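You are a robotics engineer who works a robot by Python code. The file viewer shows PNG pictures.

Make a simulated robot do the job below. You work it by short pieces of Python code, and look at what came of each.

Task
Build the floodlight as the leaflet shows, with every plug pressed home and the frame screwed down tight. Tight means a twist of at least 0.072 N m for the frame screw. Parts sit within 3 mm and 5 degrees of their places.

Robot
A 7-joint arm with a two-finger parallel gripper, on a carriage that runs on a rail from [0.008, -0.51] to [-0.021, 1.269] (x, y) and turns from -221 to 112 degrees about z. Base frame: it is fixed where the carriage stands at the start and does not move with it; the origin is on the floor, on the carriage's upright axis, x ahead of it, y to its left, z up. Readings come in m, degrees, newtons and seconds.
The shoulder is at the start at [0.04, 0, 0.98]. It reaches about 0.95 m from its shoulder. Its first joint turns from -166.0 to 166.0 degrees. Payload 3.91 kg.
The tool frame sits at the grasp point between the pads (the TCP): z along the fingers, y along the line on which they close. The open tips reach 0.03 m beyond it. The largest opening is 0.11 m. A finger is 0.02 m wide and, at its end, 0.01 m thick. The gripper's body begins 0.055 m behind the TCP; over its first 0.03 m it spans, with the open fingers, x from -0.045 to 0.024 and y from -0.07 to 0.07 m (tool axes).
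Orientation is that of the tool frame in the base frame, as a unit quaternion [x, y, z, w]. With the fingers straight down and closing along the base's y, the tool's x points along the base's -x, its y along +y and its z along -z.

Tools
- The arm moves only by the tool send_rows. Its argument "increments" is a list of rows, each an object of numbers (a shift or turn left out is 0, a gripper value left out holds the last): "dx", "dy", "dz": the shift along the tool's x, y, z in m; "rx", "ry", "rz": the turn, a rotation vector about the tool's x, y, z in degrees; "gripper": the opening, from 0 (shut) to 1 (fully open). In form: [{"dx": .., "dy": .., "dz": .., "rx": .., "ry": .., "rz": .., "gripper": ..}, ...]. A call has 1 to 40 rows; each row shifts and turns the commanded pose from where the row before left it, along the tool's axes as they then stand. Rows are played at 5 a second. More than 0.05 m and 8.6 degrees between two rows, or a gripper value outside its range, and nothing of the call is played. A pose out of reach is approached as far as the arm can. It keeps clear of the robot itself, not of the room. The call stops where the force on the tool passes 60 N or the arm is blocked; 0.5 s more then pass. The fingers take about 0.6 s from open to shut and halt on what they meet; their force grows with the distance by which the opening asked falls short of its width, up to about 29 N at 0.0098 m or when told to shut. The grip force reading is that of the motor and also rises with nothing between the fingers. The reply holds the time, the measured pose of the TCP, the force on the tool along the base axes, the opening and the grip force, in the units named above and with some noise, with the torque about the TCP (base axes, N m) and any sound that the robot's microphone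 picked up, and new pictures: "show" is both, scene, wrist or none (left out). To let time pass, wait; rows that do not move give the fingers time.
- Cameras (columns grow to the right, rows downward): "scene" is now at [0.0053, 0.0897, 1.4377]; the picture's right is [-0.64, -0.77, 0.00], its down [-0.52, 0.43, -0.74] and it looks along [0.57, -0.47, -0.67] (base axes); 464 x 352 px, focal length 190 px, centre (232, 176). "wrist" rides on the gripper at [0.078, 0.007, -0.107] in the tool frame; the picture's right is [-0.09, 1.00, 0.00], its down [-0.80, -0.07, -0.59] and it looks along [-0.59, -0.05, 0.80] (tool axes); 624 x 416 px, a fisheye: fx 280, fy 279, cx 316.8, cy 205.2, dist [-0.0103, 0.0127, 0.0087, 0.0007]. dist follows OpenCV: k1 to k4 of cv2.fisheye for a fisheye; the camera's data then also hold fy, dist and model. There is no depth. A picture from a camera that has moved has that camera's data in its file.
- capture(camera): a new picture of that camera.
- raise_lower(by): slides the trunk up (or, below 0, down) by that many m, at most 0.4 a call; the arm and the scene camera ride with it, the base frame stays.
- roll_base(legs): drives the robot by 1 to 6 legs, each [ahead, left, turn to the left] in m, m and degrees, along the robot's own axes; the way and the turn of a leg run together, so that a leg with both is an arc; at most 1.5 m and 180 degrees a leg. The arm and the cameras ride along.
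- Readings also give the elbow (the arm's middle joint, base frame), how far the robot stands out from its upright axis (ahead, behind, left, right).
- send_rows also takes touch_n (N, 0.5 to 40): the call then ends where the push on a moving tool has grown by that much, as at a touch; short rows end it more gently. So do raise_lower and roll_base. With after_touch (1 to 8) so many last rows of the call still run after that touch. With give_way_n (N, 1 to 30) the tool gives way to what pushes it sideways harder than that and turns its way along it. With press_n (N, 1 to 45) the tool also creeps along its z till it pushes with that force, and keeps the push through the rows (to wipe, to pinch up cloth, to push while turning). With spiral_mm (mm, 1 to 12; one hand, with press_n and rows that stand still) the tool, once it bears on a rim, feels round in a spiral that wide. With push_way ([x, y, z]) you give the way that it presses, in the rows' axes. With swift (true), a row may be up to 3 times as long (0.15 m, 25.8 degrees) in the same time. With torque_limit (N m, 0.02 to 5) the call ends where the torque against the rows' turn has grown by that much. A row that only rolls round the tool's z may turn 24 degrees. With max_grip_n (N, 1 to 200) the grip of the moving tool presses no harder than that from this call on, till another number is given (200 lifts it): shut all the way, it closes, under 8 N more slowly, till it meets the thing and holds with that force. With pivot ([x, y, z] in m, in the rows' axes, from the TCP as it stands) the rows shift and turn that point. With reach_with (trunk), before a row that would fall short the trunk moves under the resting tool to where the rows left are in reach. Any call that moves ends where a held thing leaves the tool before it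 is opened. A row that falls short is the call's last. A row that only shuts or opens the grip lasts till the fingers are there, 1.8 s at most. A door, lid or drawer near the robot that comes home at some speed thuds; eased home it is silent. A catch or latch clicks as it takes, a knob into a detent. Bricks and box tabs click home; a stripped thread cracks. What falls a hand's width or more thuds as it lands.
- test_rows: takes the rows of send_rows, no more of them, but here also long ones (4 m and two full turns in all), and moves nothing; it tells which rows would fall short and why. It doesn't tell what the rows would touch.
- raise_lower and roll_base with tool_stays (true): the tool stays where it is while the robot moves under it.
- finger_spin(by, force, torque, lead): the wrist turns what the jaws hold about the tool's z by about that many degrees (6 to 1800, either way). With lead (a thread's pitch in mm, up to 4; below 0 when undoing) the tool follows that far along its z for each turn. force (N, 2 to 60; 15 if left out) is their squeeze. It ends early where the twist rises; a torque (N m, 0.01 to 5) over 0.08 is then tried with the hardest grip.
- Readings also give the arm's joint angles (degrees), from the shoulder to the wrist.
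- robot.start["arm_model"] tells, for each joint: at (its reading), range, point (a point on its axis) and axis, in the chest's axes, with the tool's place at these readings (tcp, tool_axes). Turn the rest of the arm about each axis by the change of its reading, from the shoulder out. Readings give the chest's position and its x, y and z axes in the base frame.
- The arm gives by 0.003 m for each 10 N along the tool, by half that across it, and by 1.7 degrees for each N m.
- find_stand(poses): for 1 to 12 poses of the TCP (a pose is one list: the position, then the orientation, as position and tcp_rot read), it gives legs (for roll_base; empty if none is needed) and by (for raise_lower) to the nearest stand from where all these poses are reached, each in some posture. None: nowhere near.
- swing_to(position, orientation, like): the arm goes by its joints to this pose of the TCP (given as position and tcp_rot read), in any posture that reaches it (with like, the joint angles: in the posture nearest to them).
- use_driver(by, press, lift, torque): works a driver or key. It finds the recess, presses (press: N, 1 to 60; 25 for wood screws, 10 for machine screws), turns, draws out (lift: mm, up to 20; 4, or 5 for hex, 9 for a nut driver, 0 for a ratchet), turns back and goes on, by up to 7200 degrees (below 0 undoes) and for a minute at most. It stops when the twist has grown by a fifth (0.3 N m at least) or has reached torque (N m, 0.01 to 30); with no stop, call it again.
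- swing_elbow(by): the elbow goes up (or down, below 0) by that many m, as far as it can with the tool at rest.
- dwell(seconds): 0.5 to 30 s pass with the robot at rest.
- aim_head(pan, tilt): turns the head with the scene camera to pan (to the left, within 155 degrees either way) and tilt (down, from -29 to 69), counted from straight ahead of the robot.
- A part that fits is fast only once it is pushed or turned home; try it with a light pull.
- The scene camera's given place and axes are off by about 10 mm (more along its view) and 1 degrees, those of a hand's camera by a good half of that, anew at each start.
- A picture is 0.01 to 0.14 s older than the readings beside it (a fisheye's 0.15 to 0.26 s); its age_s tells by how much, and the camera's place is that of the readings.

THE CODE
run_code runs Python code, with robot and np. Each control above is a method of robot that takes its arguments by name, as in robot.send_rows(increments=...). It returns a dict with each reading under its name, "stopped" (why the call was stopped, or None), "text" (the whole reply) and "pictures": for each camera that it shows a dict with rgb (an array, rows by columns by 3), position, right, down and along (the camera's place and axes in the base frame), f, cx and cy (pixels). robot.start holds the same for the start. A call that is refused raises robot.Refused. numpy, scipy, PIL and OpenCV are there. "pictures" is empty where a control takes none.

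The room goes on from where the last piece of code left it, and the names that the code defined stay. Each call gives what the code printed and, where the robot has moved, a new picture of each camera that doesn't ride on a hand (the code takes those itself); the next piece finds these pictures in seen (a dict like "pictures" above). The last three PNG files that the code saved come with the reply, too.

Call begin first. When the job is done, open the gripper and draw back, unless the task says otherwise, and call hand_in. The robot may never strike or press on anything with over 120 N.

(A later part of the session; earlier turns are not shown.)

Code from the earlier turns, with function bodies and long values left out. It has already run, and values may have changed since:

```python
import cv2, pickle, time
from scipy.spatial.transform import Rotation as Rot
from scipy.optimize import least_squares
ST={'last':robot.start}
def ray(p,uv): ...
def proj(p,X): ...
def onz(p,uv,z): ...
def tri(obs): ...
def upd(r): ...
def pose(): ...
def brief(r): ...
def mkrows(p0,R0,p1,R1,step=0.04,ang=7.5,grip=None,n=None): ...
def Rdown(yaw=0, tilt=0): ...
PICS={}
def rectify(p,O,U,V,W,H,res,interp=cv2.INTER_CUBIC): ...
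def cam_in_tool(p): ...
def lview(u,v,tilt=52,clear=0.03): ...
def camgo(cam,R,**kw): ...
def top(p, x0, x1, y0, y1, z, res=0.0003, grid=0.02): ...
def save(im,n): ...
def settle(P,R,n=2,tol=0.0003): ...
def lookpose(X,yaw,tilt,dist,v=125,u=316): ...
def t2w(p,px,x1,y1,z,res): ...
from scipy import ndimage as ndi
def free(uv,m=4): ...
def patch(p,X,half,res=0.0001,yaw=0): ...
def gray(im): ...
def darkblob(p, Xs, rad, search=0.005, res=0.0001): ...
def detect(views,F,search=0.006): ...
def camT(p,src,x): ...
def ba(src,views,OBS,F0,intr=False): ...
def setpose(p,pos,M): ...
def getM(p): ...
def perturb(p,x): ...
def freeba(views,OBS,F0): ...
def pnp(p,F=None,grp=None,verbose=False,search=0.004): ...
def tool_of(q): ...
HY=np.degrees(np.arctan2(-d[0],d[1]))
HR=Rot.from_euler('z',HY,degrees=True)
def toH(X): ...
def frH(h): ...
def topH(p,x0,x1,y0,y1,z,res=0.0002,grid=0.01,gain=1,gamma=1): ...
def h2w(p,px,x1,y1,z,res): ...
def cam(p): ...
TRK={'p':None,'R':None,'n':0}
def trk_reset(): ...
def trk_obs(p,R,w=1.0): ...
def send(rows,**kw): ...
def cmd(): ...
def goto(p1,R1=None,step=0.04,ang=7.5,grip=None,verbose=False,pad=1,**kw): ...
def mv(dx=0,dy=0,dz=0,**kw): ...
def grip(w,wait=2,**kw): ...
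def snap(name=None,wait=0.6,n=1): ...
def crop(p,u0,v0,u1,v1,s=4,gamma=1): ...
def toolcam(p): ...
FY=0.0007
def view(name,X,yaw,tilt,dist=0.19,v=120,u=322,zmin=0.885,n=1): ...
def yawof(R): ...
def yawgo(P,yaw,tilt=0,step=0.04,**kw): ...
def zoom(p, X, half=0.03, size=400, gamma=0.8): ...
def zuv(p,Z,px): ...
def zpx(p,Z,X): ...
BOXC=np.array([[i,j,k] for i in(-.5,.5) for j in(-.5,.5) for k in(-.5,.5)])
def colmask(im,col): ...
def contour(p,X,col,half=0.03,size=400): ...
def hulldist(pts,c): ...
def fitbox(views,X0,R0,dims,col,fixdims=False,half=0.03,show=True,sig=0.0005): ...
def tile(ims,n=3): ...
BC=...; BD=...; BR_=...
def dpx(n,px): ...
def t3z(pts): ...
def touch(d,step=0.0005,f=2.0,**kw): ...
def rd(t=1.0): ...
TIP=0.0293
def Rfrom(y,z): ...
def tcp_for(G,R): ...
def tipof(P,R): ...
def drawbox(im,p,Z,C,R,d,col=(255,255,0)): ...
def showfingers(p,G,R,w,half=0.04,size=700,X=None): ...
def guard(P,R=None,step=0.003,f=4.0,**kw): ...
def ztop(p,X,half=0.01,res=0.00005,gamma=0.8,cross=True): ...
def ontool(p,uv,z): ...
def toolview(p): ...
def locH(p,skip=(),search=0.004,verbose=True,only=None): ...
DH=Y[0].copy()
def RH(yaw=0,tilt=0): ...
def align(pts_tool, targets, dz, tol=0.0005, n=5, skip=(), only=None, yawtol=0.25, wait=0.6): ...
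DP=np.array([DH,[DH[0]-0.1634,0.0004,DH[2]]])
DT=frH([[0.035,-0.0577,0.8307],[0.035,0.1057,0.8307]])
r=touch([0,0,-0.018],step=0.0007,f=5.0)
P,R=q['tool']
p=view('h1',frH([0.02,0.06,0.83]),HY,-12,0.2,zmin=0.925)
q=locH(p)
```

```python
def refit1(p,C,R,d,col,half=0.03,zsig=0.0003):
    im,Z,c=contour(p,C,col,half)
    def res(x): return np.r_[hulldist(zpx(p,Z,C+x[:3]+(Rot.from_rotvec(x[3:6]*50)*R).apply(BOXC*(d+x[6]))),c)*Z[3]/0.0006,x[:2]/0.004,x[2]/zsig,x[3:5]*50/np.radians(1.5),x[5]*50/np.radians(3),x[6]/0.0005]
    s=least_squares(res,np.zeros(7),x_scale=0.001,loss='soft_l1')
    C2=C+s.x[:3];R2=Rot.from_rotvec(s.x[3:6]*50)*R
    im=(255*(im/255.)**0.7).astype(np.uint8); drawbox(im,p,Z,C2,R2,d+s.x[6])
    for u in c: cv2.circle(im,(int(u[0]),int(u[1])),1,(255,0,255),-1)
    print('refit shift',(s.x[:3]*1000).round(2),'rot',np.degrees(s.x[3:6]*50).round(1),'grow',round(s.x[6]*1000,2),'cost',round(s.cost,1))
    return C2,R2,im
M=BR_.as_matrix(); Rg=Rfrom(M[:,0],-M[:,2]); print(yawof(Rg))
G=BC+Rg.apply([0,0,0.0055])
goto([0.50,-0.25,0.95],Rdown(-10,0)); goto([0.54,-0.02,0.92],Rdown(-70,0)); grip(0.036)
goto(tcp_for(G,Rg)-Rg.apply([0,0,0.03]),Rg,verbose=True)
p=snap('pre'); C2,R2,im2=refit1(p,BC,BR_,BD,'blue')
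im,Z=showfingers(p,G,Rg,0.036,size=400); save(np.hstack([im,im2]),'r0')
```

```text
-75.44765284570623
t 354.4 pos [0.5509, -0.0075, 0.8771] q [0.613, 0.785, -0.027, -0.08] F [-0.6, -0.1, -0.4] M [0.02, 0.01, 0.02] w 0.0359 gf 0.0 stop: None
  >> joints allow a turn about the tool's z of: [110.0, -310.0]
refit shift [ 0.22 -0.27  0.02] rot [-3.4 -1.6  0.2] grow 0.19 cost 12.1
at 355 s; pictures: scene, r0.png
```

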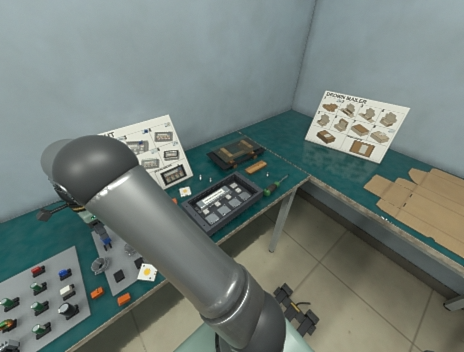

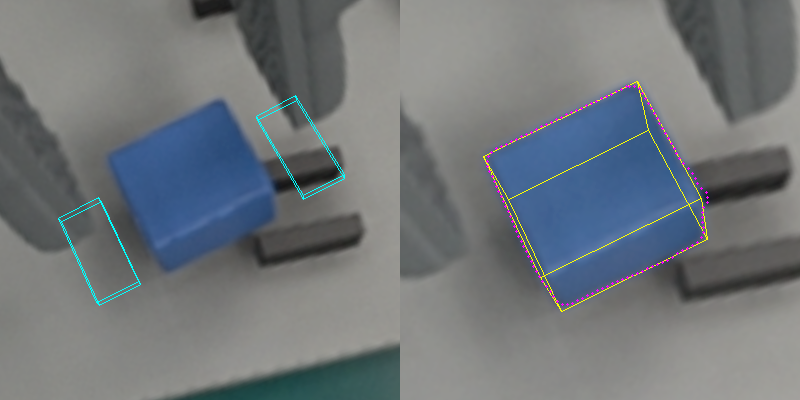

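```python
r=guard(tcp_for(G+(C2-BC),Rg))
if not r['stopped']:
    r=grip(0.0,wait=3,max_grip_n=15); r=grip(0.0,wait=1,max_grip_n=200); brief(r)
    pg=snap('g'); Pg,Rq=pg['tool']; print('plug in tool',Rq.inv().apply(BC-Pg))
    goto(cmd()[0]+[0,0,0.05],step=0.01)
    goto([0.50,-0.20,0.95],Rdown(0,0))
    p=snap('b_in'); tc=toolcam(p)
    Rin=Rot.from_matrix([[0,1,0],[1,0,0],[0,0,-1]])
    def inhand(p,C,R,d,col,zsig=0.0005):
        tc=toolcam(p); im,Z,c=contour(tc,C,col,0.025)
        def un(x): return C+x[:3],Rot.from_rotvec([0,x[3]*50,0])*R,d+x[4]
        def res(x):
            a,b,e=un(x); return np.r_[hulldist(zpx(tc,Z,a+b.apply(BOXC*e)),c)*Z[3]/0.0006,x[:2]/0.004,x[2]/zsig,x[3]*50/np.radians(2),x[4]/0.0004]
        s=least_squares(res,np.zeros(5),x_scale=0.001,loss='soft_l1'); a,b,e=un(s.x)
        im=(255*(im/255.)**0.6).astype(np.uint8); im0=im.copy(); drawbox(im,tc,Z,a,b,e)
        for u in c: cv2.circle(im,(int(u[0]),int(u[1])),1,(255,0,255),-1)
        print('in hand',(a*1000).round(2),'pitch',np.degrees(s.x[3]*50).round(1),'grow',round(s.x[4]*1000,2),'cost',round(s.cost,1))
        return a,b,np.hstack([im0,im])[::-1,::-1]
    a,b,im=inhand(p,np.array([0,FY,TIP-0.0055]),Rin,BD,'blue'); save(im,'r0')
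    r=upd(robot.aim_head(pan=-15,tilt=25)); print({k:v for k,v in r['pictures']['scene'].items() if k!='rgb'})
```

```text
t 359.7 pos [0.548, -0.0101, 0.8479] q [0.613, 0.786, -0.025, -0.08] F [3.5, -0.2, 0.0] M [-0.02, -0.17, 0.0] w 0.0251 gf 28.3 stop: None
  >> mean force: [2.77, 0.45, -0.08]
  >> joints allow a turn about the tool's z of: [110.0, -310.0]
plug in tool [ 0.002  -0.0001  0.0254]
in hand [ 2.89  0.59 23.81] pitch -7.5 grow -0.15 cost 17.3
{'position': array([ 0.0359, -0.0951,  1.469 ]), 'right': array([-0.2378, -0.9713,  0.    ]), 'down': array([-0.4092,  0.1002, -0.9069]), 'along': array([ 0.8809, -0.2157, -0.4213]), 'f': 190.2, 'cx': 232.0, 'cy': 176.0, 'age_s': 0.018}
at 366 s; pictures: scene, r0.png
```

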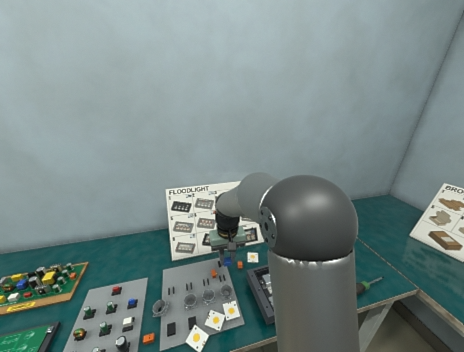

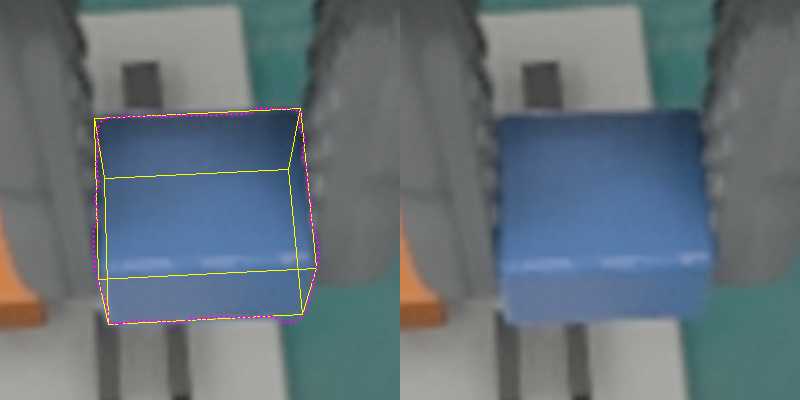

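```python
r=upd(robot.aim_head(pan=0,tilt=10)); sp=r['pictures']['scene']; print({k:v for k,v in sp.items() if k!='rgb'})
goto([0.42,-0.20,1.10],Rdown(0,0))
print(ST['last']['joint angles'])
Rs=Rfrom(sp['along'],-sp['right'])
for dist in (0.12,0.15,0.2):
    Ps=tcp_for(sp['position']+sp['along']*dist,Rs)
    p0,R0=cmd(); print(dist,Ps,robot.test_rows(increments=mkrows(p0,R0,Ps,Rs))['text'])
Rs2=Rfrom(-sp['along'],-sp['right'])
for dist in (0.12,0.15,0.2):
    Ps=tcp_for(sp['position']+sp['along']*dist,Rs2)
    p0,R0=cmd(); print(dist,Ps,robot.test_rows(increments=mkrows(p0,R0,Ps,Rs2))['text'])
```

```text
{'position': array([ 0.0409, -0.0674,  1.4971]), 'right': array([ 0.0241, -0.9997,  0.    ]), 'down': array([-0.1722, -0.0042, -0.985 ]), 'along': array([ 0.9848,  0.0238, -0.1723]), 'f': 190.2, 'cx': 232.0, 'cy': 176.0, 'age_s': 0.016}
[-0.8, -2.4, 0.5, 107.4, 0.0, 75.0, 2.6]
0.12 [ 0.1591 -0.0939  1.4765] every row is in reach
0.15 [ 0.1886 -0.0931  1.4714] every row is in reach
0.2 [ 0.2379 -0.0919  1.4628] every row is in reach
0.12 [ 0.1605 -0.0938  1.4763] every row is in reach
0.15 [ 0.19   -0.0931  1.4711] every row is in reach
0.2 [ 0.2393 -0.0919  1.4625] every row is in reach
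at 369 s; pictures: scene
```

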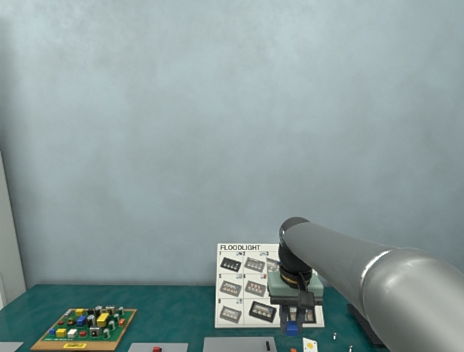

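```python
def sview(dist=0.125,roll=0):
    R=Rs*Rot.from_euler('z',roll,degrees=True)
    return tcp_for(sp['position']+sp['along']*dist,R),R
def scap(n=2):
    upd(robot.dwell(seconds=0.5))
    ps=[robot.capture(camera='scene')['pictures']['scene'] for i in range(n)]
    p=ps[0]; p['rgb']=np.mean([a['rgb'] for a in ps],0).round().astype(np.uint8); return p
P,R=sview(0.20); goto(P,R,verbose=True)
P,R=sview(0.125); goto(P,R,step=0.02,verbose=True); print(ST['last']['joint angles'])
sA=scap(); 
P,R=sview(0.125,-90); p0,R0=cmd(); print(robot.test_rows(increments=mkrows(p0,R0,P,R))['text'])
save(crop(sA,172,126,312,226,9,0.8),'r0')
```

```text
t 376.2 pos [0.2399, -0.0914, 1.4638] q [-0.536, -0.461, -0.447, 0.549] F [0.2, -0.9, 0.3] M [-0.01, 0.0, -0.03] w 0.0251 gf 28.0 stop: None
  >> joints allow a turn about the tool's z of: [50.0, -360.0]
t 377.4 pos [0.1657, -0.0924, 1.4754] q [-0.536, -0.462, -0.448, 0.547] F [0.3, -0.2, -0.8] M [-0.01, 0.02, 0.02] w 0.0251 gf 27.6 stop: None
  >> joints allow a turn about the tool's z of: [40.0, -360.0]
[-53.9, -46.8, -22.4, 103.4, 56.3, 65.7, 133.1]
every row is in reach
at 378 s; pictures: scene, r0.png
```

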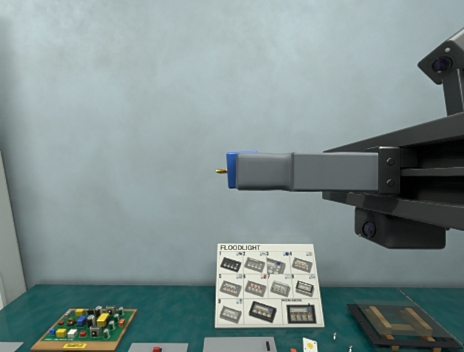

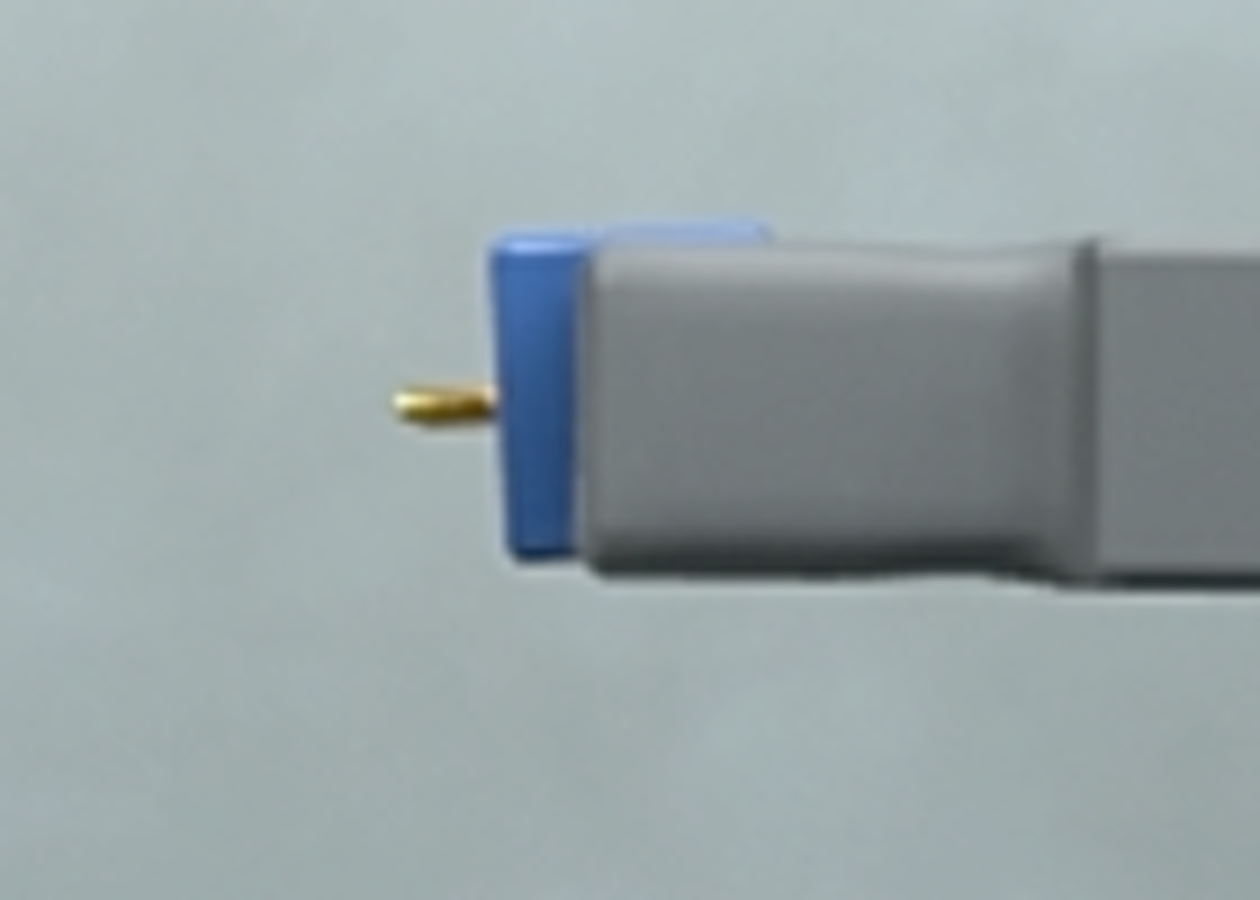

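```python
def sback():
    P,R=sview(0.20); goto(P,R,step=0.03); goto([0.42,-0.20,1.10],Rdown(0,0)); print(ST['last']['joint angles'])
sback()
BP=np.array([[0.0008,FY+0.008,TIP+0.0132],[0.0008,FY-0.008,TIP+0.0132]]); BT=frH([[0.03994,-0.0836,0.8357],[0.03994,-0.0994,0.8357]])
R=RH(0,-3); Pt=BT.mean(0)-R.apply(BP.mean(0))+[-0.0003,0.0015,0]
goto([Pt[0],Pt[1],0.96],R); goto(Pt+[0,0,0.035],R,step=0.02)
q,e=align(BP,BT,0.035,tol=0.001,skip=(4,))
guard(cmd()[0]-[0,0,0.031])
q,e=align(BP,BT,0.003,tol=0.0004,skip=(4,),n=6)
save(crop(q,100,0,540,260,3,0.7),'r1')
```

```text
[-103.6, -37.1, -70.1, 107.4, -34.6, 87.6, 40.9]
locH [0, 1, 2, 3, 5, 7, 8] rms px 0.12 [-0.76 -0.74  0.12] [-0.   -0.02 -0.05]
  err mm [ 2.29  0.26 -0.53] yaw 0.09
locH [0, 1, 2, 3, 7, 8] rms px 0.06 [-1.52 -1.03 -0.27] [ 0.11  0.01 -0.01]
  err mm [ 0.17 -0.55  0.72] yaw 0.05
locH [0, 1, 2, 3, 7, 8] rms px 0.05 [-1.51 -0.92  0.18] [ 0.04 -0.06 -0.05]
  err mm [-0.3  -0.02 -0.42] yaw 0.05
at 391 s; pictures: scene, r1.png
```

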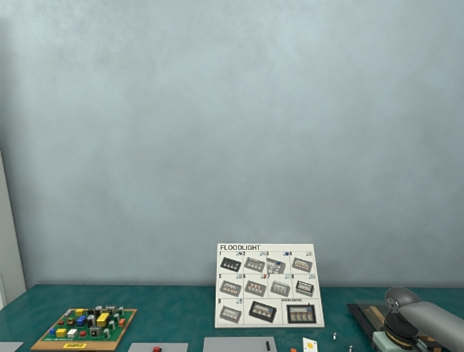

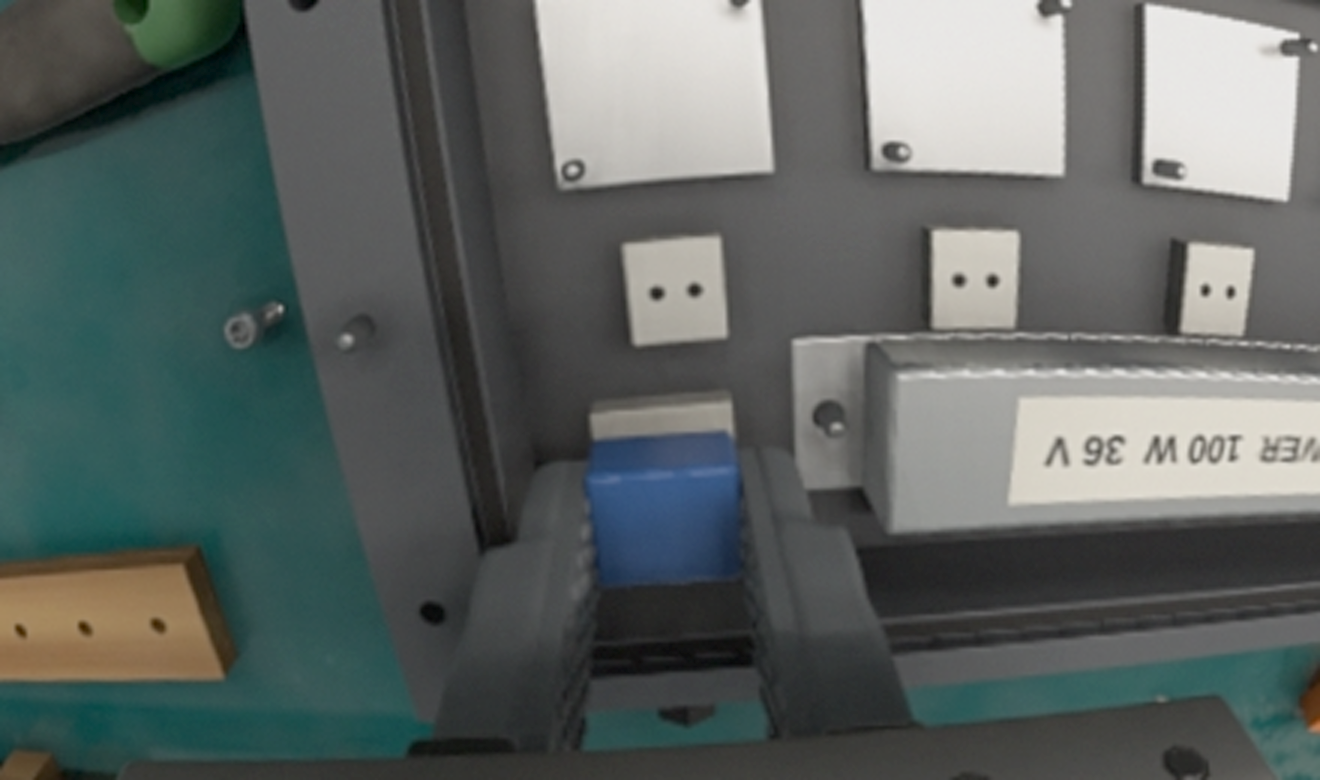

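```python
print(ST['last']['joint angles'],ST['last']['elbow'])
r=touch([0,0,-0.012],step=0.0005,f=5.0); brief(r); print(rd(0.6))
p=snap('h'); q=locH(p,skip=(4,)); P,R=q['tool']; print(toH(P+R.apply(BP))*1000)
```

```text
[-96.8, -64.8, -98.1, 97.8, -65.3, 82.3, 8.5] [0.1308, -0.5567, 1.1378]
t 394.7 pos [0.4748, -0.5159, 0.8765] q [-0.029, 0.999, -0.001, -0.025] F [0.8, 0.3, -0.2] M [-0.02, 0.01, 0.12] w 0.0251 gf 28.7 stop: stopped in row 14: the force on the tool changed by as much as was asked; the commanded pose now lies on the row's line, as far along as the tool got
  >> joints allow a turn about the tool's z of: [190.0, -180.0]
  >> stopped in row 14: the force on the tool changed by as much as was asked; the commanded pose now lies on the row's line, as far along as the tool got
(array([ 0.4748, -0.5159,  0.8765]), array([ 0.25,  0.15, -0.19]), array([-0.03,  0.  ,  0.08]))
locH [0, 1, 2, 3, 7, 8] rms px 0.06 [-1.63 -1.39 -0.35] [ 0.1  -0.03  0.05]
[[ 39.1025 -83.3499 834.3585]
 [ 39.1415 -99.3498 834.3481]]
at 396 s; pictures: scene
```

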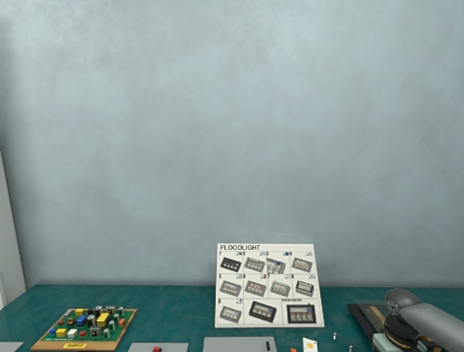

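```python
def downway(): return [float(a) for a in cmd()[1].inv().apply([0,0,-1])]
r=send([{}]*10,press_n=20,spiral_mm=3,push_way=downway()); print(r['text']); print(rd(0.6))
p=snap('h'); q=locH(p,skip=(4,)); P,R=q['tool']; print(toH(P+R.apply(BP))*1000)
save(crop(q,230,90,410,220,6,0.7),'r1')
```

```text
time: 399.8
position: [0.4746, -0.5162, 0.8706]
tcp_rot: [-0.032, 0.999, -0.005, -0.033]
ft_force: [-0.7, -0.3, -0.2]
mean force: [-0.59, -0.27, 9.33]
moment: [-0.01, 0.0, 0.06]
grip_width: 0.0251
finger_force: 27.4
joint angles: [-97.5, -65.0, -99.5, 98.0, -65.9, 81.9, 8.5]
elbow: [0.1346, -0.5554, 1.1364]
joints allow a turn about the tool's z of: [190.0, -180.0]
the tool went since the first touch: [0.0006, 0.0005, -0.0051]
trunk travel left (down, up): [-0.426, 0.164]
robot x, y, heading: [0.0022, -0.2156, 1.1]
stands out: [0.526, 0.209, 1.699, 0.503]
chest position: [0.0048, -0.2178, 0.9795]
chest axes: [[0.9997, 0.0227, 0.0], [-0.0227, 0.9997, 0.0], [0.0, 0.0, 1.0]]
head pan, tilt: [0.1, 9.9]
heard: snap
stopped in row 10: it sank and bears again, or is held from two sides; the commanded pose is now the measured one
(array([ 0.4746, -0.5162,  0.8706]), array([-0.49, -0.09, -0.19]), array([-0.02,  0.01,  0.02]))
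locH [0, 1, 2, 3, 8] rms px 0.06 [-1.01 -0.74  0.61] [ 0.12  0.01 -0.04]
[[ 39.0372 -83.1388 828.5855]
 [ 39.152  -99.1381 828.6747]]
at 401 s; pictures: scene, r1.png
```

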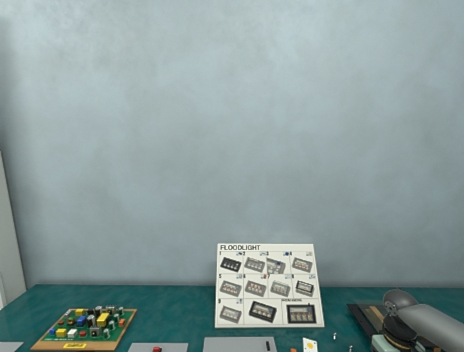

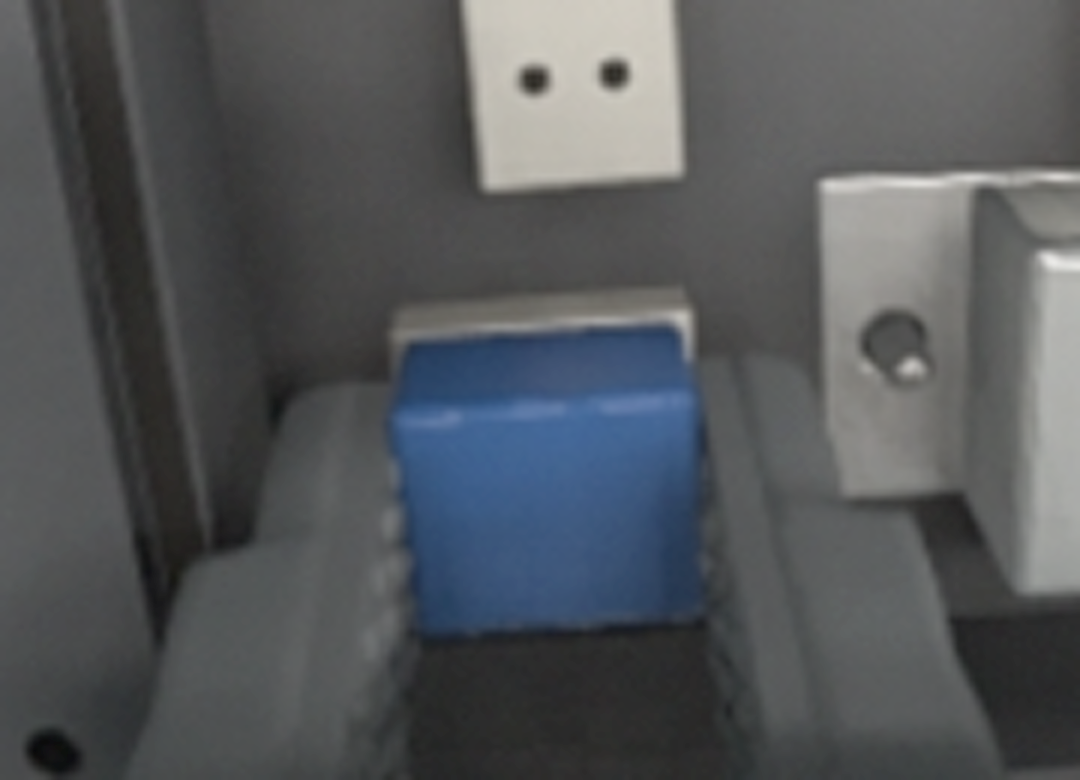

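```python
mv(dz=0.0015); print('pull',rd(0.8))
mv(dz=-0.0015); mv(dz=-0.004,step=0.001); print('push',rd(0.6)); mv(dz=0.004,step=0.002); print(rd(0.6))
grip(0.031); mv(dz=0.01,step=0.003); mv(dz=0.07,step=0.015)
grip(0.08,wait=0)
goto([0.46,-0.30,1.0],Rdown(0,0))
def home(P=[0.46,-0.20,1.0],yaw=0):
    y=np.degrees(np.arctan2(P[1]-ST['last']['robot x, y, heading'][1],P[0]-0.045))
    r=upd(robot.swing_to(position=list(P),orientation=list(Rdown(yaw,0).as_quat()),like=[-y,10,0,112,0,58,y-yaw])); trk_reset(); TRK['R']=Rdown(yaw,0); TRK['p']=np.array(P,float); TRK['n']=2
    print(r['joint angles'],r['position'],r['stopped'])
home()
r=upd(robot.aim_head(pan=-25,tilt=50))
```

```text
pull (array([ 0.4746, -0.5162,  0.8706]), array([ 0.16,  0.06, -3.19]), array([-0.01,  0.  ,  0.04]))
push (array([ 0.4748, -0.5162,  0.8705]), array([-4.67,  0.3 ,  8.92]), array([0.01, 0.17, 0.06]))
(array([ 0.4748, -0.5162,  0.8706]), array([-2.89,  0.56, -2.93]), array([0.  , 0.05, 0.06]))
[-8.4, 7.2, -7.9, 113.0, 1.2, 59.6, 1.2] [0.4606, -0.1996, 0.9992] None
at 418 s; pictures: scene
```

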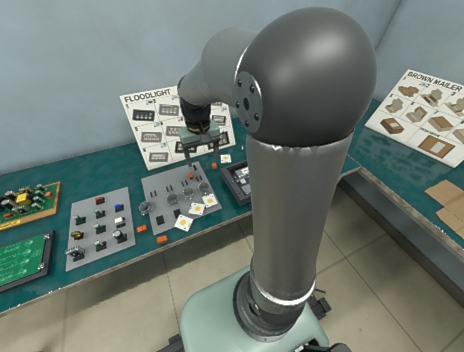

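```python
LC=np.array([0.382,-0.135,0.808])
for i,(yaw,tilt,d) in enumerate([(0,-10,0.2),(0,20,0.21),(70,15,0.22),(-70,15,0.22),(-140,15,0.22)]):
    view('L%d'%i,LC,yaw,tilt,d,zmin=0.91)
L4=np.array([0.60,-0.338,0.803])
goto([0.50,-0.25,0.95],Rdown(-70,0))
for i,(yaw,tilt,d) in enumerate([(-70,15,0.2),(0,-10,0.19),(0,15,0.21),(70,15,0.2)]):
    view('M%d'%i,L4,yaw,tilt,d,zmin=0.91)
save(tile([zoom(PICS['L%d'%i],LC,0.10,600,1)[0] for i in range(5)],3),'r0')
save(tile([ztop(PICS['M%d'%i],L4,0.04,0.0002,1) for i in range(4)],4),'r1')
```

```text
at 445 s; pictures: scene, r0.png, r1.png
```

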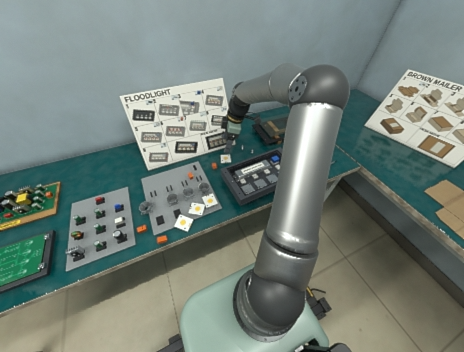

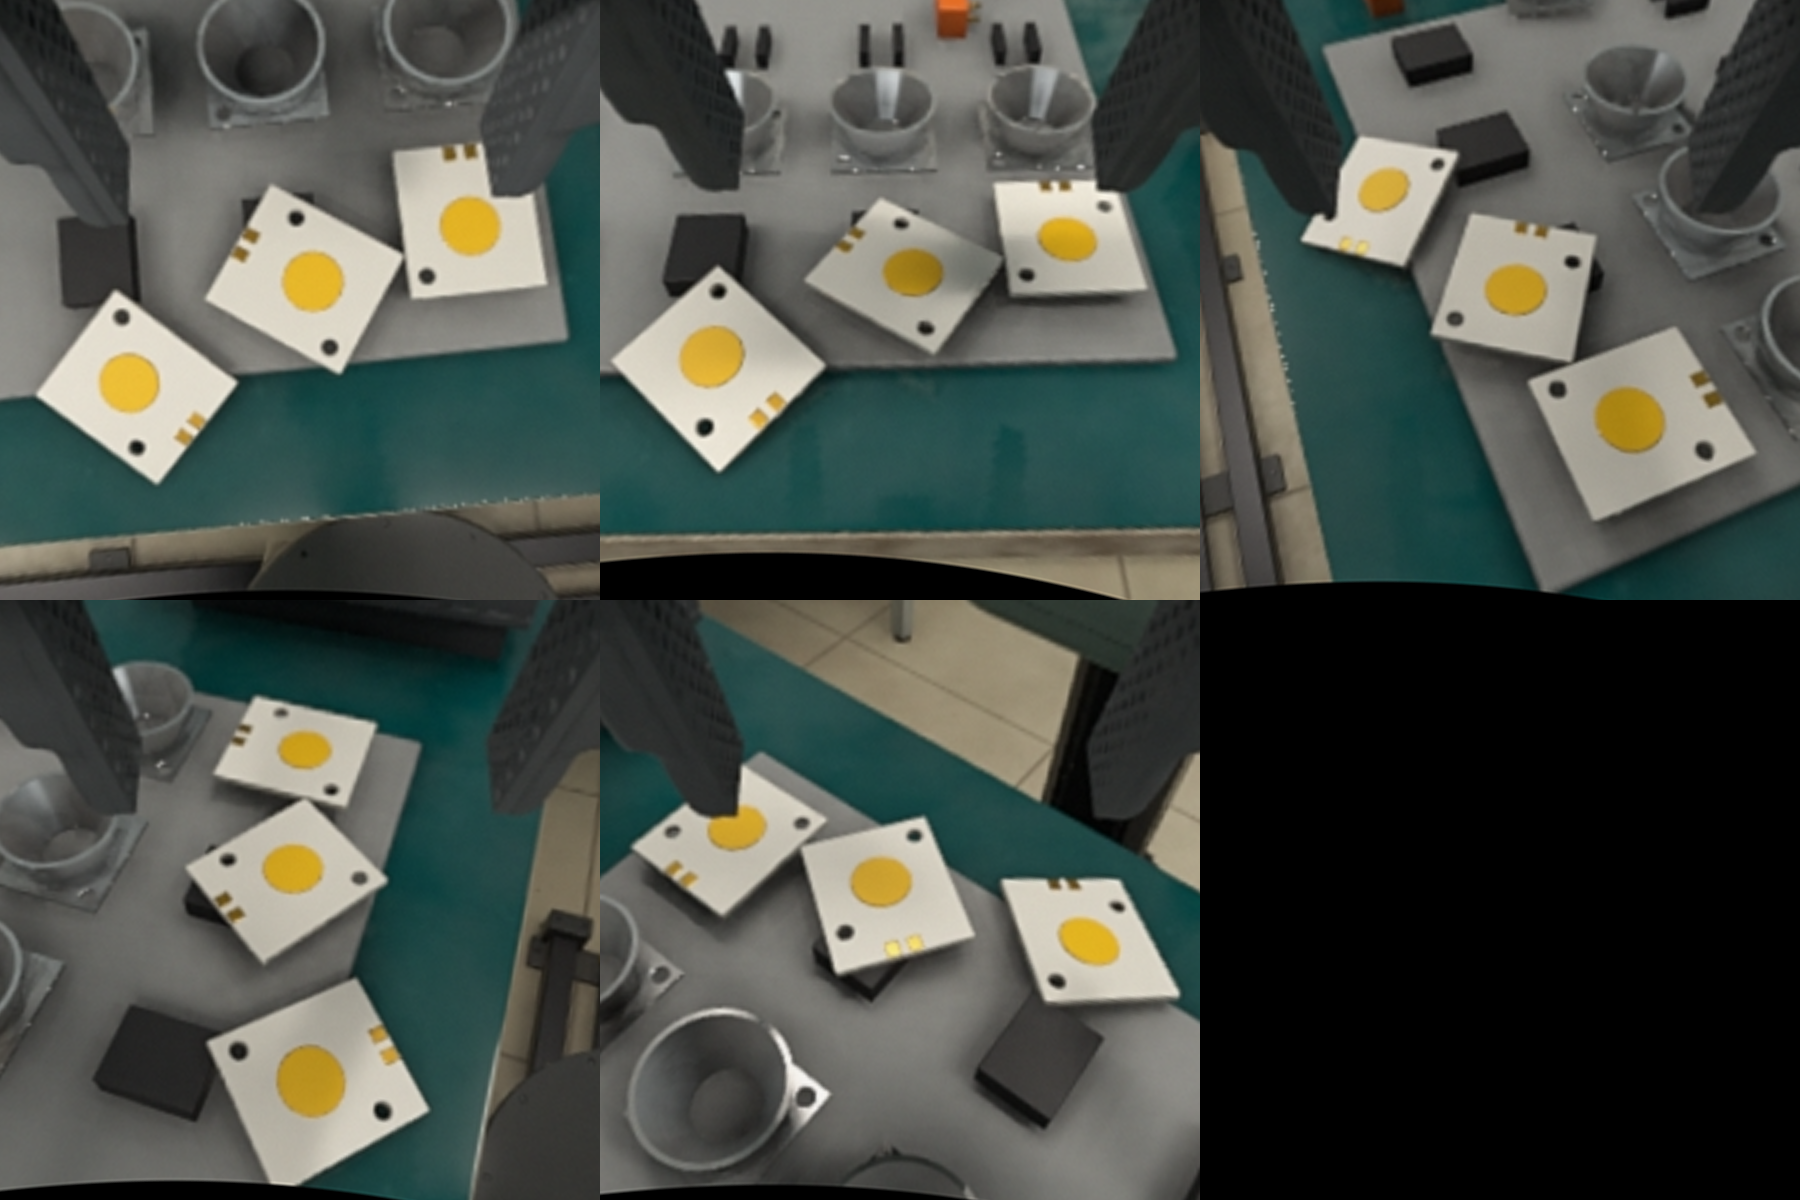

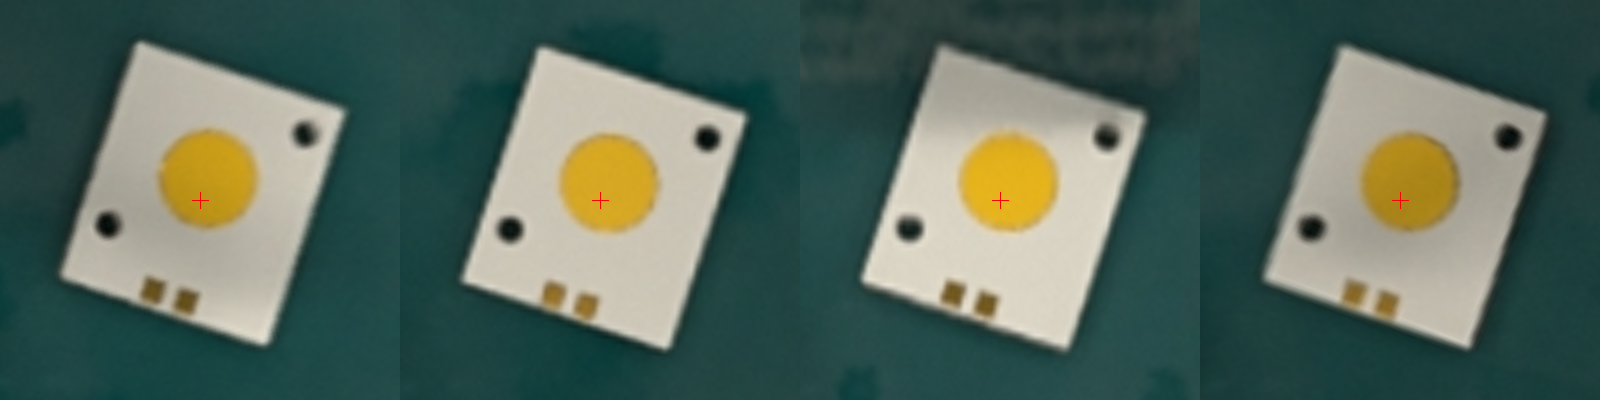

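```python
def m_line(a,b,n,nrm,pol):
    t=np.linspace(0.06,0.94,n)[:,None]; P=np.array(a)*(1-t)+np.array(b)*t
    return np.c_[P,np.tile(nrm,(n,1)),np.full(n,pol)]
def m_circ(c,r,n,pol):
    a=np.arange(n)*2*np.pi/n; N=np.c_[np.cos(a),np.sin(a),0*a]
    return np.c_[np.array(c)+r*N,N,np.full(n,pol)]
# pol=+1: brighter along the normal
BM=np.vstack([m_line([-.022,-.022,0],[.028,-.022,0],14,[0,-1,0],-1),m_line([-.022,.022,0],[.028,.022,0],14,[0,1,0],-1),
  m_line([-.022,-.022,0],[-.022,.022,0],12,[-1,0,0],-1),m_line([.028,-.022,0],[.028,-.008,0],4,[1,0,0],-1),m_line([.028,.008,0],[.028,.022,0],4,[1,0,0],-1),
  m_circ([0,0,0],0.010,20,1),m_circ([.015,-.016,0],0.0025,12,1),m_circ([-.015,.016,0],0.0025,12,1)])
def gmask(p):
    # the fingers and hand, from the opening
    m=np.zeros((416,624),np.uint8); tc=toolcam(p); w=p.get('w',0.11)
    for s in(-1,1):
        for z0,z1,t in((0,0.03,0.0098),(-0.05,0.001,0.0138)):
            pts=np.array([[x,FY+s*(w/2+y),z] for x in(-0.0105,0.0105) for y in(-0.0005,t) for z in(z0,z1)])
            cv2.fillConvexPoly(m,cv2.convexHull(proj(tc,pts).round().astype(np.int32)),255)
    m[232:]=255
    yy,xx=np.mgrid[:416,:624]; m[np.hypot(xx-316.8,yy-205.2)>303]=255
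    return m
def edgefit(views,model,C,R,srch=(0.004,0.002,0.001),ch=2,sig=0.0005,prior=None,minc=12,usemask=True,verbose=True):
    n=len(views); off=np.zeros((n,3)); C=np.array(C,float); C0=C.copy(); R0=R
    ims=[cv2.GaussianBlur((p['rgb'][...,ch] if ch is not None else p['rgb'].mean(2)).astype(np.float32),(0,0),0.5) for p in views]
    masks=[gmask(p) if usemask else np.zeros(p['rgb'].shape[:2],np.uint8) for p in views]
    pr=np.array([0.01,0.01,0.01,20,20,20.]) if prior is None else np.array(prior,float)
    for s in srch:
        ob=[]
        for i,p in enumerate(views):
            P=C+off[i]+R.apply(model[:,:3]); N=R.apply(model[:,3:6]); uv=proj(p,P)
            t=np.linspace(-s,s,81); U=proj(p,P[:,None]+N[:,None]*t[None,:,None])
            I=ndi.map_coordinates(ims[i],[U[...,1]-0.5,U[...,0]-0.5],order=3,mode='nearest')
            d=np.gradient(I,axis=1)/(t[1]-t[0])*0.001; d=np.where(model[:,6:7]==0,np.abs(d),d*model[:,6:7])
            k=(d*np.exp(-(t/s)**2*0.5)).argmax(1); ar=np.arange(len(k)); u=U[ar,k]
            H,W=ims[i].shape
            ok=(d[ar,k]>minc)&(k>0)&(k<80)&(u[:,0]>2)&(u[:,0]<W-2)&(u[:,1]>2)&(u[:,1]<H-2)
            ok&=masks[i][np.clip(u[:,1].astype(int),0,H-1),np.clip(u[:,0].astype(int),0,W-1)]==0
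            T=np.cross(R.apply([0,0,1]),N) if model.shape[1]==7 else R.apply(model[:,7:10])
            tt=proj(p,P+T*0.0005)-uv; tt/=np.linalg.norm(tt,axis=1)[:,None]+1e-12
            ob.append((ok,u,np.c_[-tt[:,1],tt[:,0]]))
        def res(x):
            c=C0+x[:3]; r=Rot.from_rotvec(x[3:6]*30)*R0; o=[]
            for i,p in enumerate(views):
                ok,u,nn=ob[i]; oo=x[6+3*i:9+3*i]
                if ok.any(): o.append(((proj(p,c+oo+r.apply(model[ok,:3]))-u[ok])*nn[ok]).sum(1)/0.35)
            return np.concatenate(o)
        def res2(x):
            e=res(x); e=np.sign(e)*np.sqrt(np.log1p(e**2))
            return np.r_[e,x[6:]/sig,x[:3]/pr[:3],np.degrees(x[3:6]*30)/pr[3:]]
        x0=np.r_[C-C0,(R*R0.inv()).as_rotvec()/30,off.ravel()]
        so=least_squares(res2,x0,x_scale=0.001)
        C=C0+so.x[:3]; R=Rot.from_rotvec(so.x[3:6]*30)*R0; off=so.x[6:].reshape(-1,3)
    e=res(so.x)*0.35
    if verbose: print('edgefit C',C,'ypr',R.as_euler('ZYX',degrees=True).round(2),'n',len(e),'med px %.2f'%np.median(np.abs(e)))
    return C,R,off
def drawmodel(p,model,C,R,half=0.04,size=400,gamma=0.8,X=None):
    im,Z=zoom(p,C if X is None else X,half,size,gamma); im=im.copy()
    for u in zpx(p,Z,C+R.apply(model[:,:3])): cv2.circle(im,(int(u[0]),int(u[1])),1,(255,0,0),-1)
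    return im
Lv=[PICS['L%d'%i] for i in range(5)]; Mv=[PICS['M%d'%i] for i in range(4)]
zl=[zoom(p,LC,0.10,600,1)[1] for p in Lv]
def tl(pts): return tri([(Lv[i],zuv(Lv[i],zl[i],px)) for i,px in pts])[0]
def frame3(ha,hb,con):
    c=(ha+hb)/2; m=np.array([[.015,-.016,0],[-.015,.016,0],[.025,0,0]]); W=np.array([ha,hb,con])
    R,_=Rot.align_vectors(W-W.mean(0),m-m.mean(0)); return W.mean(0)-R.apply(m.mean(0)),R
init=[frame3(tl([(1,(504,206)),(2,(504,451)),(3,(281,112))]),tl([(1,(426,275)),(2,(357,389)),(3,(331,190))]),tl([(1,(455,186)),(2,(507,390)),(3,(241,135))])),
 frame3(tl([(0,(296,218)),(2,(372,262)),(3,(228,260))]),tl([(0,(330,347)),(2,(255,318)),(3,(360,278))]),tl([(0,(245,245)),(2,(331,229)),(3,(229,307))])),
 frame3(tl([(0,(137,447)),(1,(105,427)),(3,(382,511))]),tl([(0,(121,317)),(1,(118,291)),(3,(238,451))]),tl([(0,(190,429)),(1,(167,410)),(3,(384,445))])),
 (np.array([0.6035,-0.3398,0.803]),Rot.from_euler('z',162,degrees=True))]
BRD=[];ims=[]
for k,(C,R) in enumerate(init):
    V=Lv if k<3 else Mv
    C,R,off=edgefit(V,BM,C,R,srch=(0.002,0.001,0.001)); BRD.append((C,R))
    print('  corners',(C+R.apply([[-.022,-.022,0],[-.022,.022,0],[.028,.022,0],[.028,-.022,0]])).round(4).tolist())
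    ims+=[drawmodel(V[i],BM,C+off[i],R) for i in (1,3)]
save(tile(ims,4),'r0')
```

```text
edgefit C [ 0.4001 -0.1921  0.8168] ypr [ 1.2   0.12 -0.13] n 420 med px 0.08
  corners [[0.3786, -0.2145, 0.8169], [0.3777, -0.1705, 0.8168], [0.4277, -0.1695, 0.8167], [0.4286, -0.2135, 0.8168]]
edgefit C [ 0.386  -0.1396  0.8166] ypr [56.4   0.1  -0.19] n 459 med px 0.07
  corners [[0.3921, -0.1701, 0.8167], [0.3555, -0.1458, 0.8166], [0.3831, -0.1041, 0.8165], [0.4198, -0.1285, 0.8167]]
edgefit C [ 0.3585 -0.0772  0.8101] ypr [-131.9     9.58   10.06] n 439 med px 0.06
  corners [[0.3573, -0.0461, 0.81], [0.3887, -0.076, 0.8176], [0.3558, -0.1127, 0.8092], [0.3244, -0.0828, 0.8017]]
edgefit C [ 0.6039 -0.3397  0.8017] ypr [161.59  -0.06   0.14] n 368 med px 0.06
  corners [[0.6317, -0.3258, 0.8016], [0.6178, -0.3675, 0.8017], [0.5704, -0.3517, 0.8018], [0.5843, -0.31, 0.8017]]
at 445 s; pictures: r0.png
```

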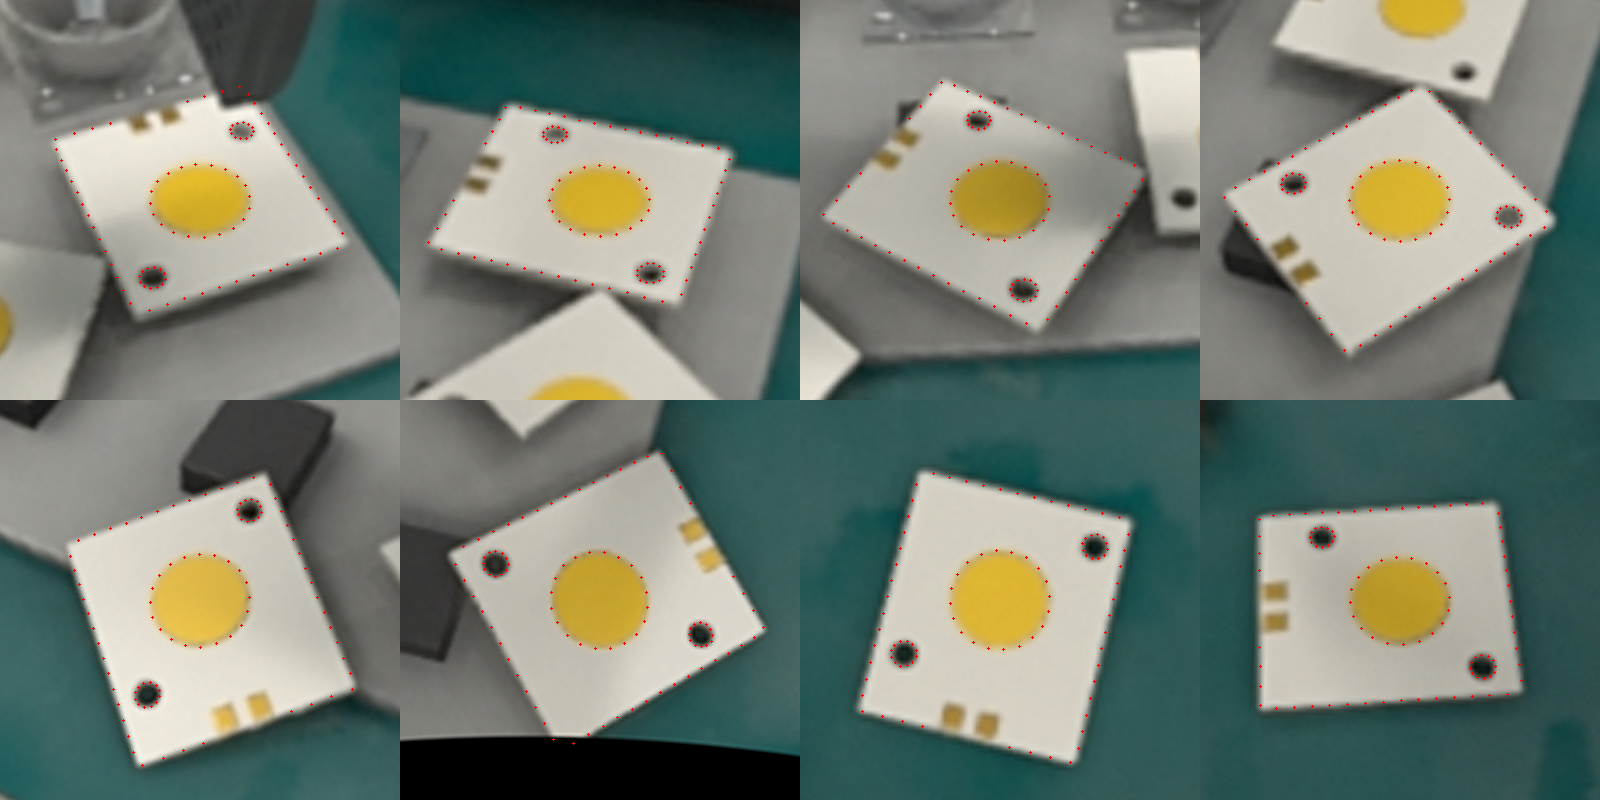

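```python
TIP=0.030
FLIP=Rot.from_matrix([[-1,0,0],[0,1,0],[0,0,-1]])   # tool frame of a part's frame, camera on the part's -x side
def board_hover(k,gx=0.003,depth=0.004,w=0.051):
    C,R=BRD[k]; Rg=R*FLIP; G=C+R.apply([gx,0,-depth])
    P=tcp_for(G,Rg)-Rg.apply([0,0,0.025])
    yawgo([P[0],P[1],0.93],yawof(Rg)); grip(w); goto(P,Rg,step=0.02)
    p=snap('pre'); C2,R2,off=edgefit([p],BM,C,R,srch=(0.003,0.001),sig=1e-6,prior=[.003,.003,.0005,.3,.3,1])
    print('shift',(C2-C)*1000)
    G=C2+R.apply([gx,0,-depth]); im,Z=showfingers(p,G,Rg,w,0.05)
    # move relative to where the hand is seen to be
    tgt=cmd()[0]+(tcp_for(G,Rg)-p['tool'][0])
    return tgt,Rg,im
def board_inhand(gx,depth):
    p=snap('in'); tc=toolcam(p)
    C,R,off=edgefit([tc],BM,[gx,FY,TIP-depth],FLIP.inv(),srch=(0.003,0.001,0.001),sig=1e-6,prior=[.003,.002,.002,3,3,3])
    return C,R,drawmodel(tc,BM,C,R,0.04,600)[::-1,::-1]
tgt,Rg,im=board_hover(1,gx=0.004); save(im,'r0')
```

```text
edgefit C [ 0.3865 -0.14    0.816 ] ypr [56.42  0.13 -0.15] n 92 med px 0.11
shift [ 0.5573 -0.3491 -0.6602]
at 450 s; pictures: scene, r0.png
```

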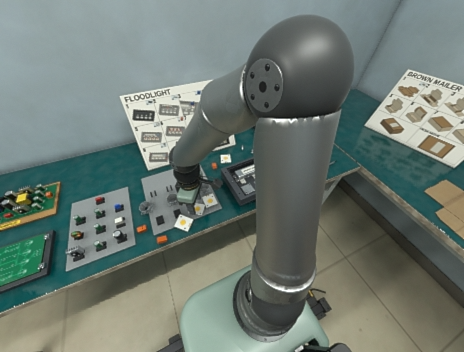

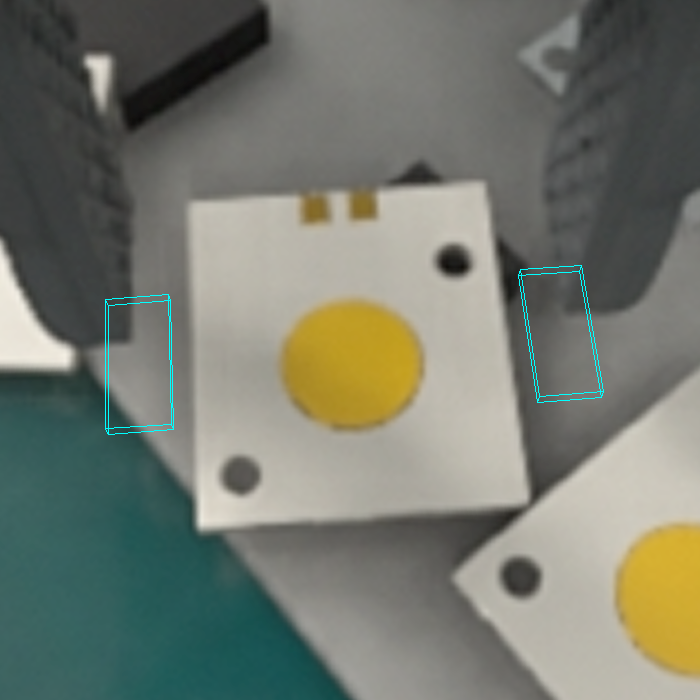

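```python
tgt=tgt+BRD[1][1].apply([-0.004,0,0])
grip(0.055,wait=0); grip(0.050)
goto(tgt+[0,0,0.012],step=0.006)
r=guard(tgt,step=0.001,f=3)
if not r['stopped']:
    r=grip(0.0,wait=3,max_grip_n=12); brief(r)
    mv(dz=0.01,step=0.002); r=grip(0.0,wait=1,max_grip_n=20); mv(dz=0.05,step=0.015); brief(ST['last'])
    Cin,Rin,im=board_inhand(0,0.004); print((FLIP*Rin).as_euler('ZYX',degrees=True)); save(im,'r0')
```

```text
t 456.9 pos [0.3875, -0.1404, 0.8413] q [-0.474, 0.881, -0.001, 0.0] F [-0.1, -0.4, -0.6] M [-0.01, 0.02, -0.03] w 0.0437 gf 11.2 stop: None
  >> mean force: [-0.01, -0.12, 0.12]
  >> joints allow a turn about the tool's z of: [280.0, -190.0]
t 460.0 pos [0.3857, -0.1408, 0.9026] q [-0.474, 0.881, -0.001, 0.0] F [0.4, 0.3, -0.6] M [-0.03, -0.01, -0.01] w 0.0431 gf 17.0 stop: None
  >> joints allow a turn about the tool's z of: [210.0, -190.0]
edgefit C [-0.0004  0.0004  0.0247] ypr [-179.52    0.28 -179.49] n 74 med px 0.18
[-0.4808 -0.2823  0.5092]
at 461 s; pictures: scene, r0.png
```

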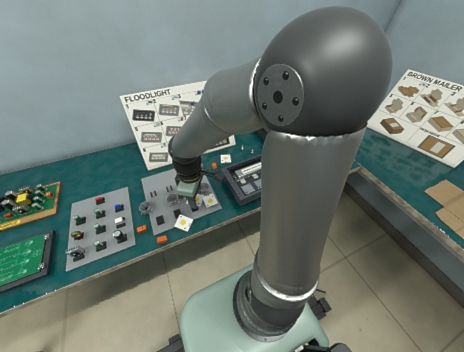

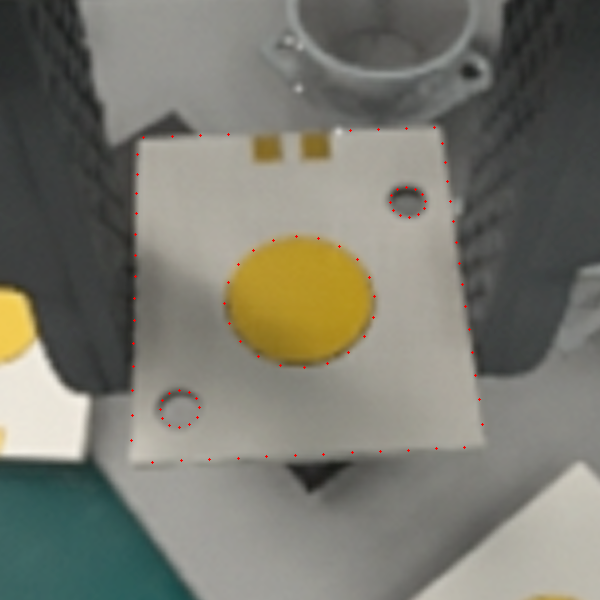

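```python
YC=[0.0864,0.0288,-0.0288,-0.0864]; PX=-0.03365; PADZ=0.8318
HOLES=np.array([[.015,-.016,0],[-.015,.016,0]])
def carry(P,R,zsafe=0.95):
    p0,R0=cmd()
    if p0[2]<zsafe-0.005: goto([p0[0],p0[1],zsafe],step=0.03,pad=0)
    y0=yawof(R0); y1=yawof(R)
    if abs(y1-y0)>120: goto([(p0[0]+P[0])/2,(p0[1]+P[1])/2,zsafe],Rdown((y0+y1)/2,0),pad=0)
    goto([P[0],P[1],zsafe],R); goto(P,R,step=0.015)
def over_pad(k,Cin,Rin,ztop,dz=0.042):
    pts=Cin+Rin.apply(HOLES); T=frH(np.array([PX,YC[k],ztop])+HOLES)
    R=HR*Rin.inv(); Pt=T.mean(0)-R.apply(pts.mean(0))+[0.0005,0.0012,0]
    carry(Pt+[0,0,dz],R)
    return pts,T
pts,T=over_pad(0,Cin,Rin,PADZ+0.0016)
Cin,Rin,im=board_inhand(0,0.005); pts=Cin+Rin.apply(HOLES)
q,e=align(pts,T,0.038,tol=0.0006,yawtol=0.5)
save(crop(q,100,0,540,260,3,0.7),'r1')
```

```text
edgefit C [0.     0.0004 0.0241] ypr [-179.5     0.05 -179.92] n 72 med px 0.17
locH [2, 3, 5, 6] rms px 0.04 [ 0.6  -0.92 -0.48] [ 0.03 -0.02 -0.04]
  err mm [-0.78  0.52 -3.42] yaw 0.16
locH [2, 3, 5, 6] rms px 0.07 [ 1.17 -0.87 -0.3 ] [ 0.03 -0.03 -0.05]
  err mm [-0.81  0.55 -0.06] yaw 0.15
locH [2, 3, 5, 6] rms px 0.05 [ 1.14 -1.5  -0.33] [ 0.03 -0.07 -0.04]
  err mm [0.02 0.06 0.01] yaw 0.17
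at 468 s; pictures: scene, r1.png
```

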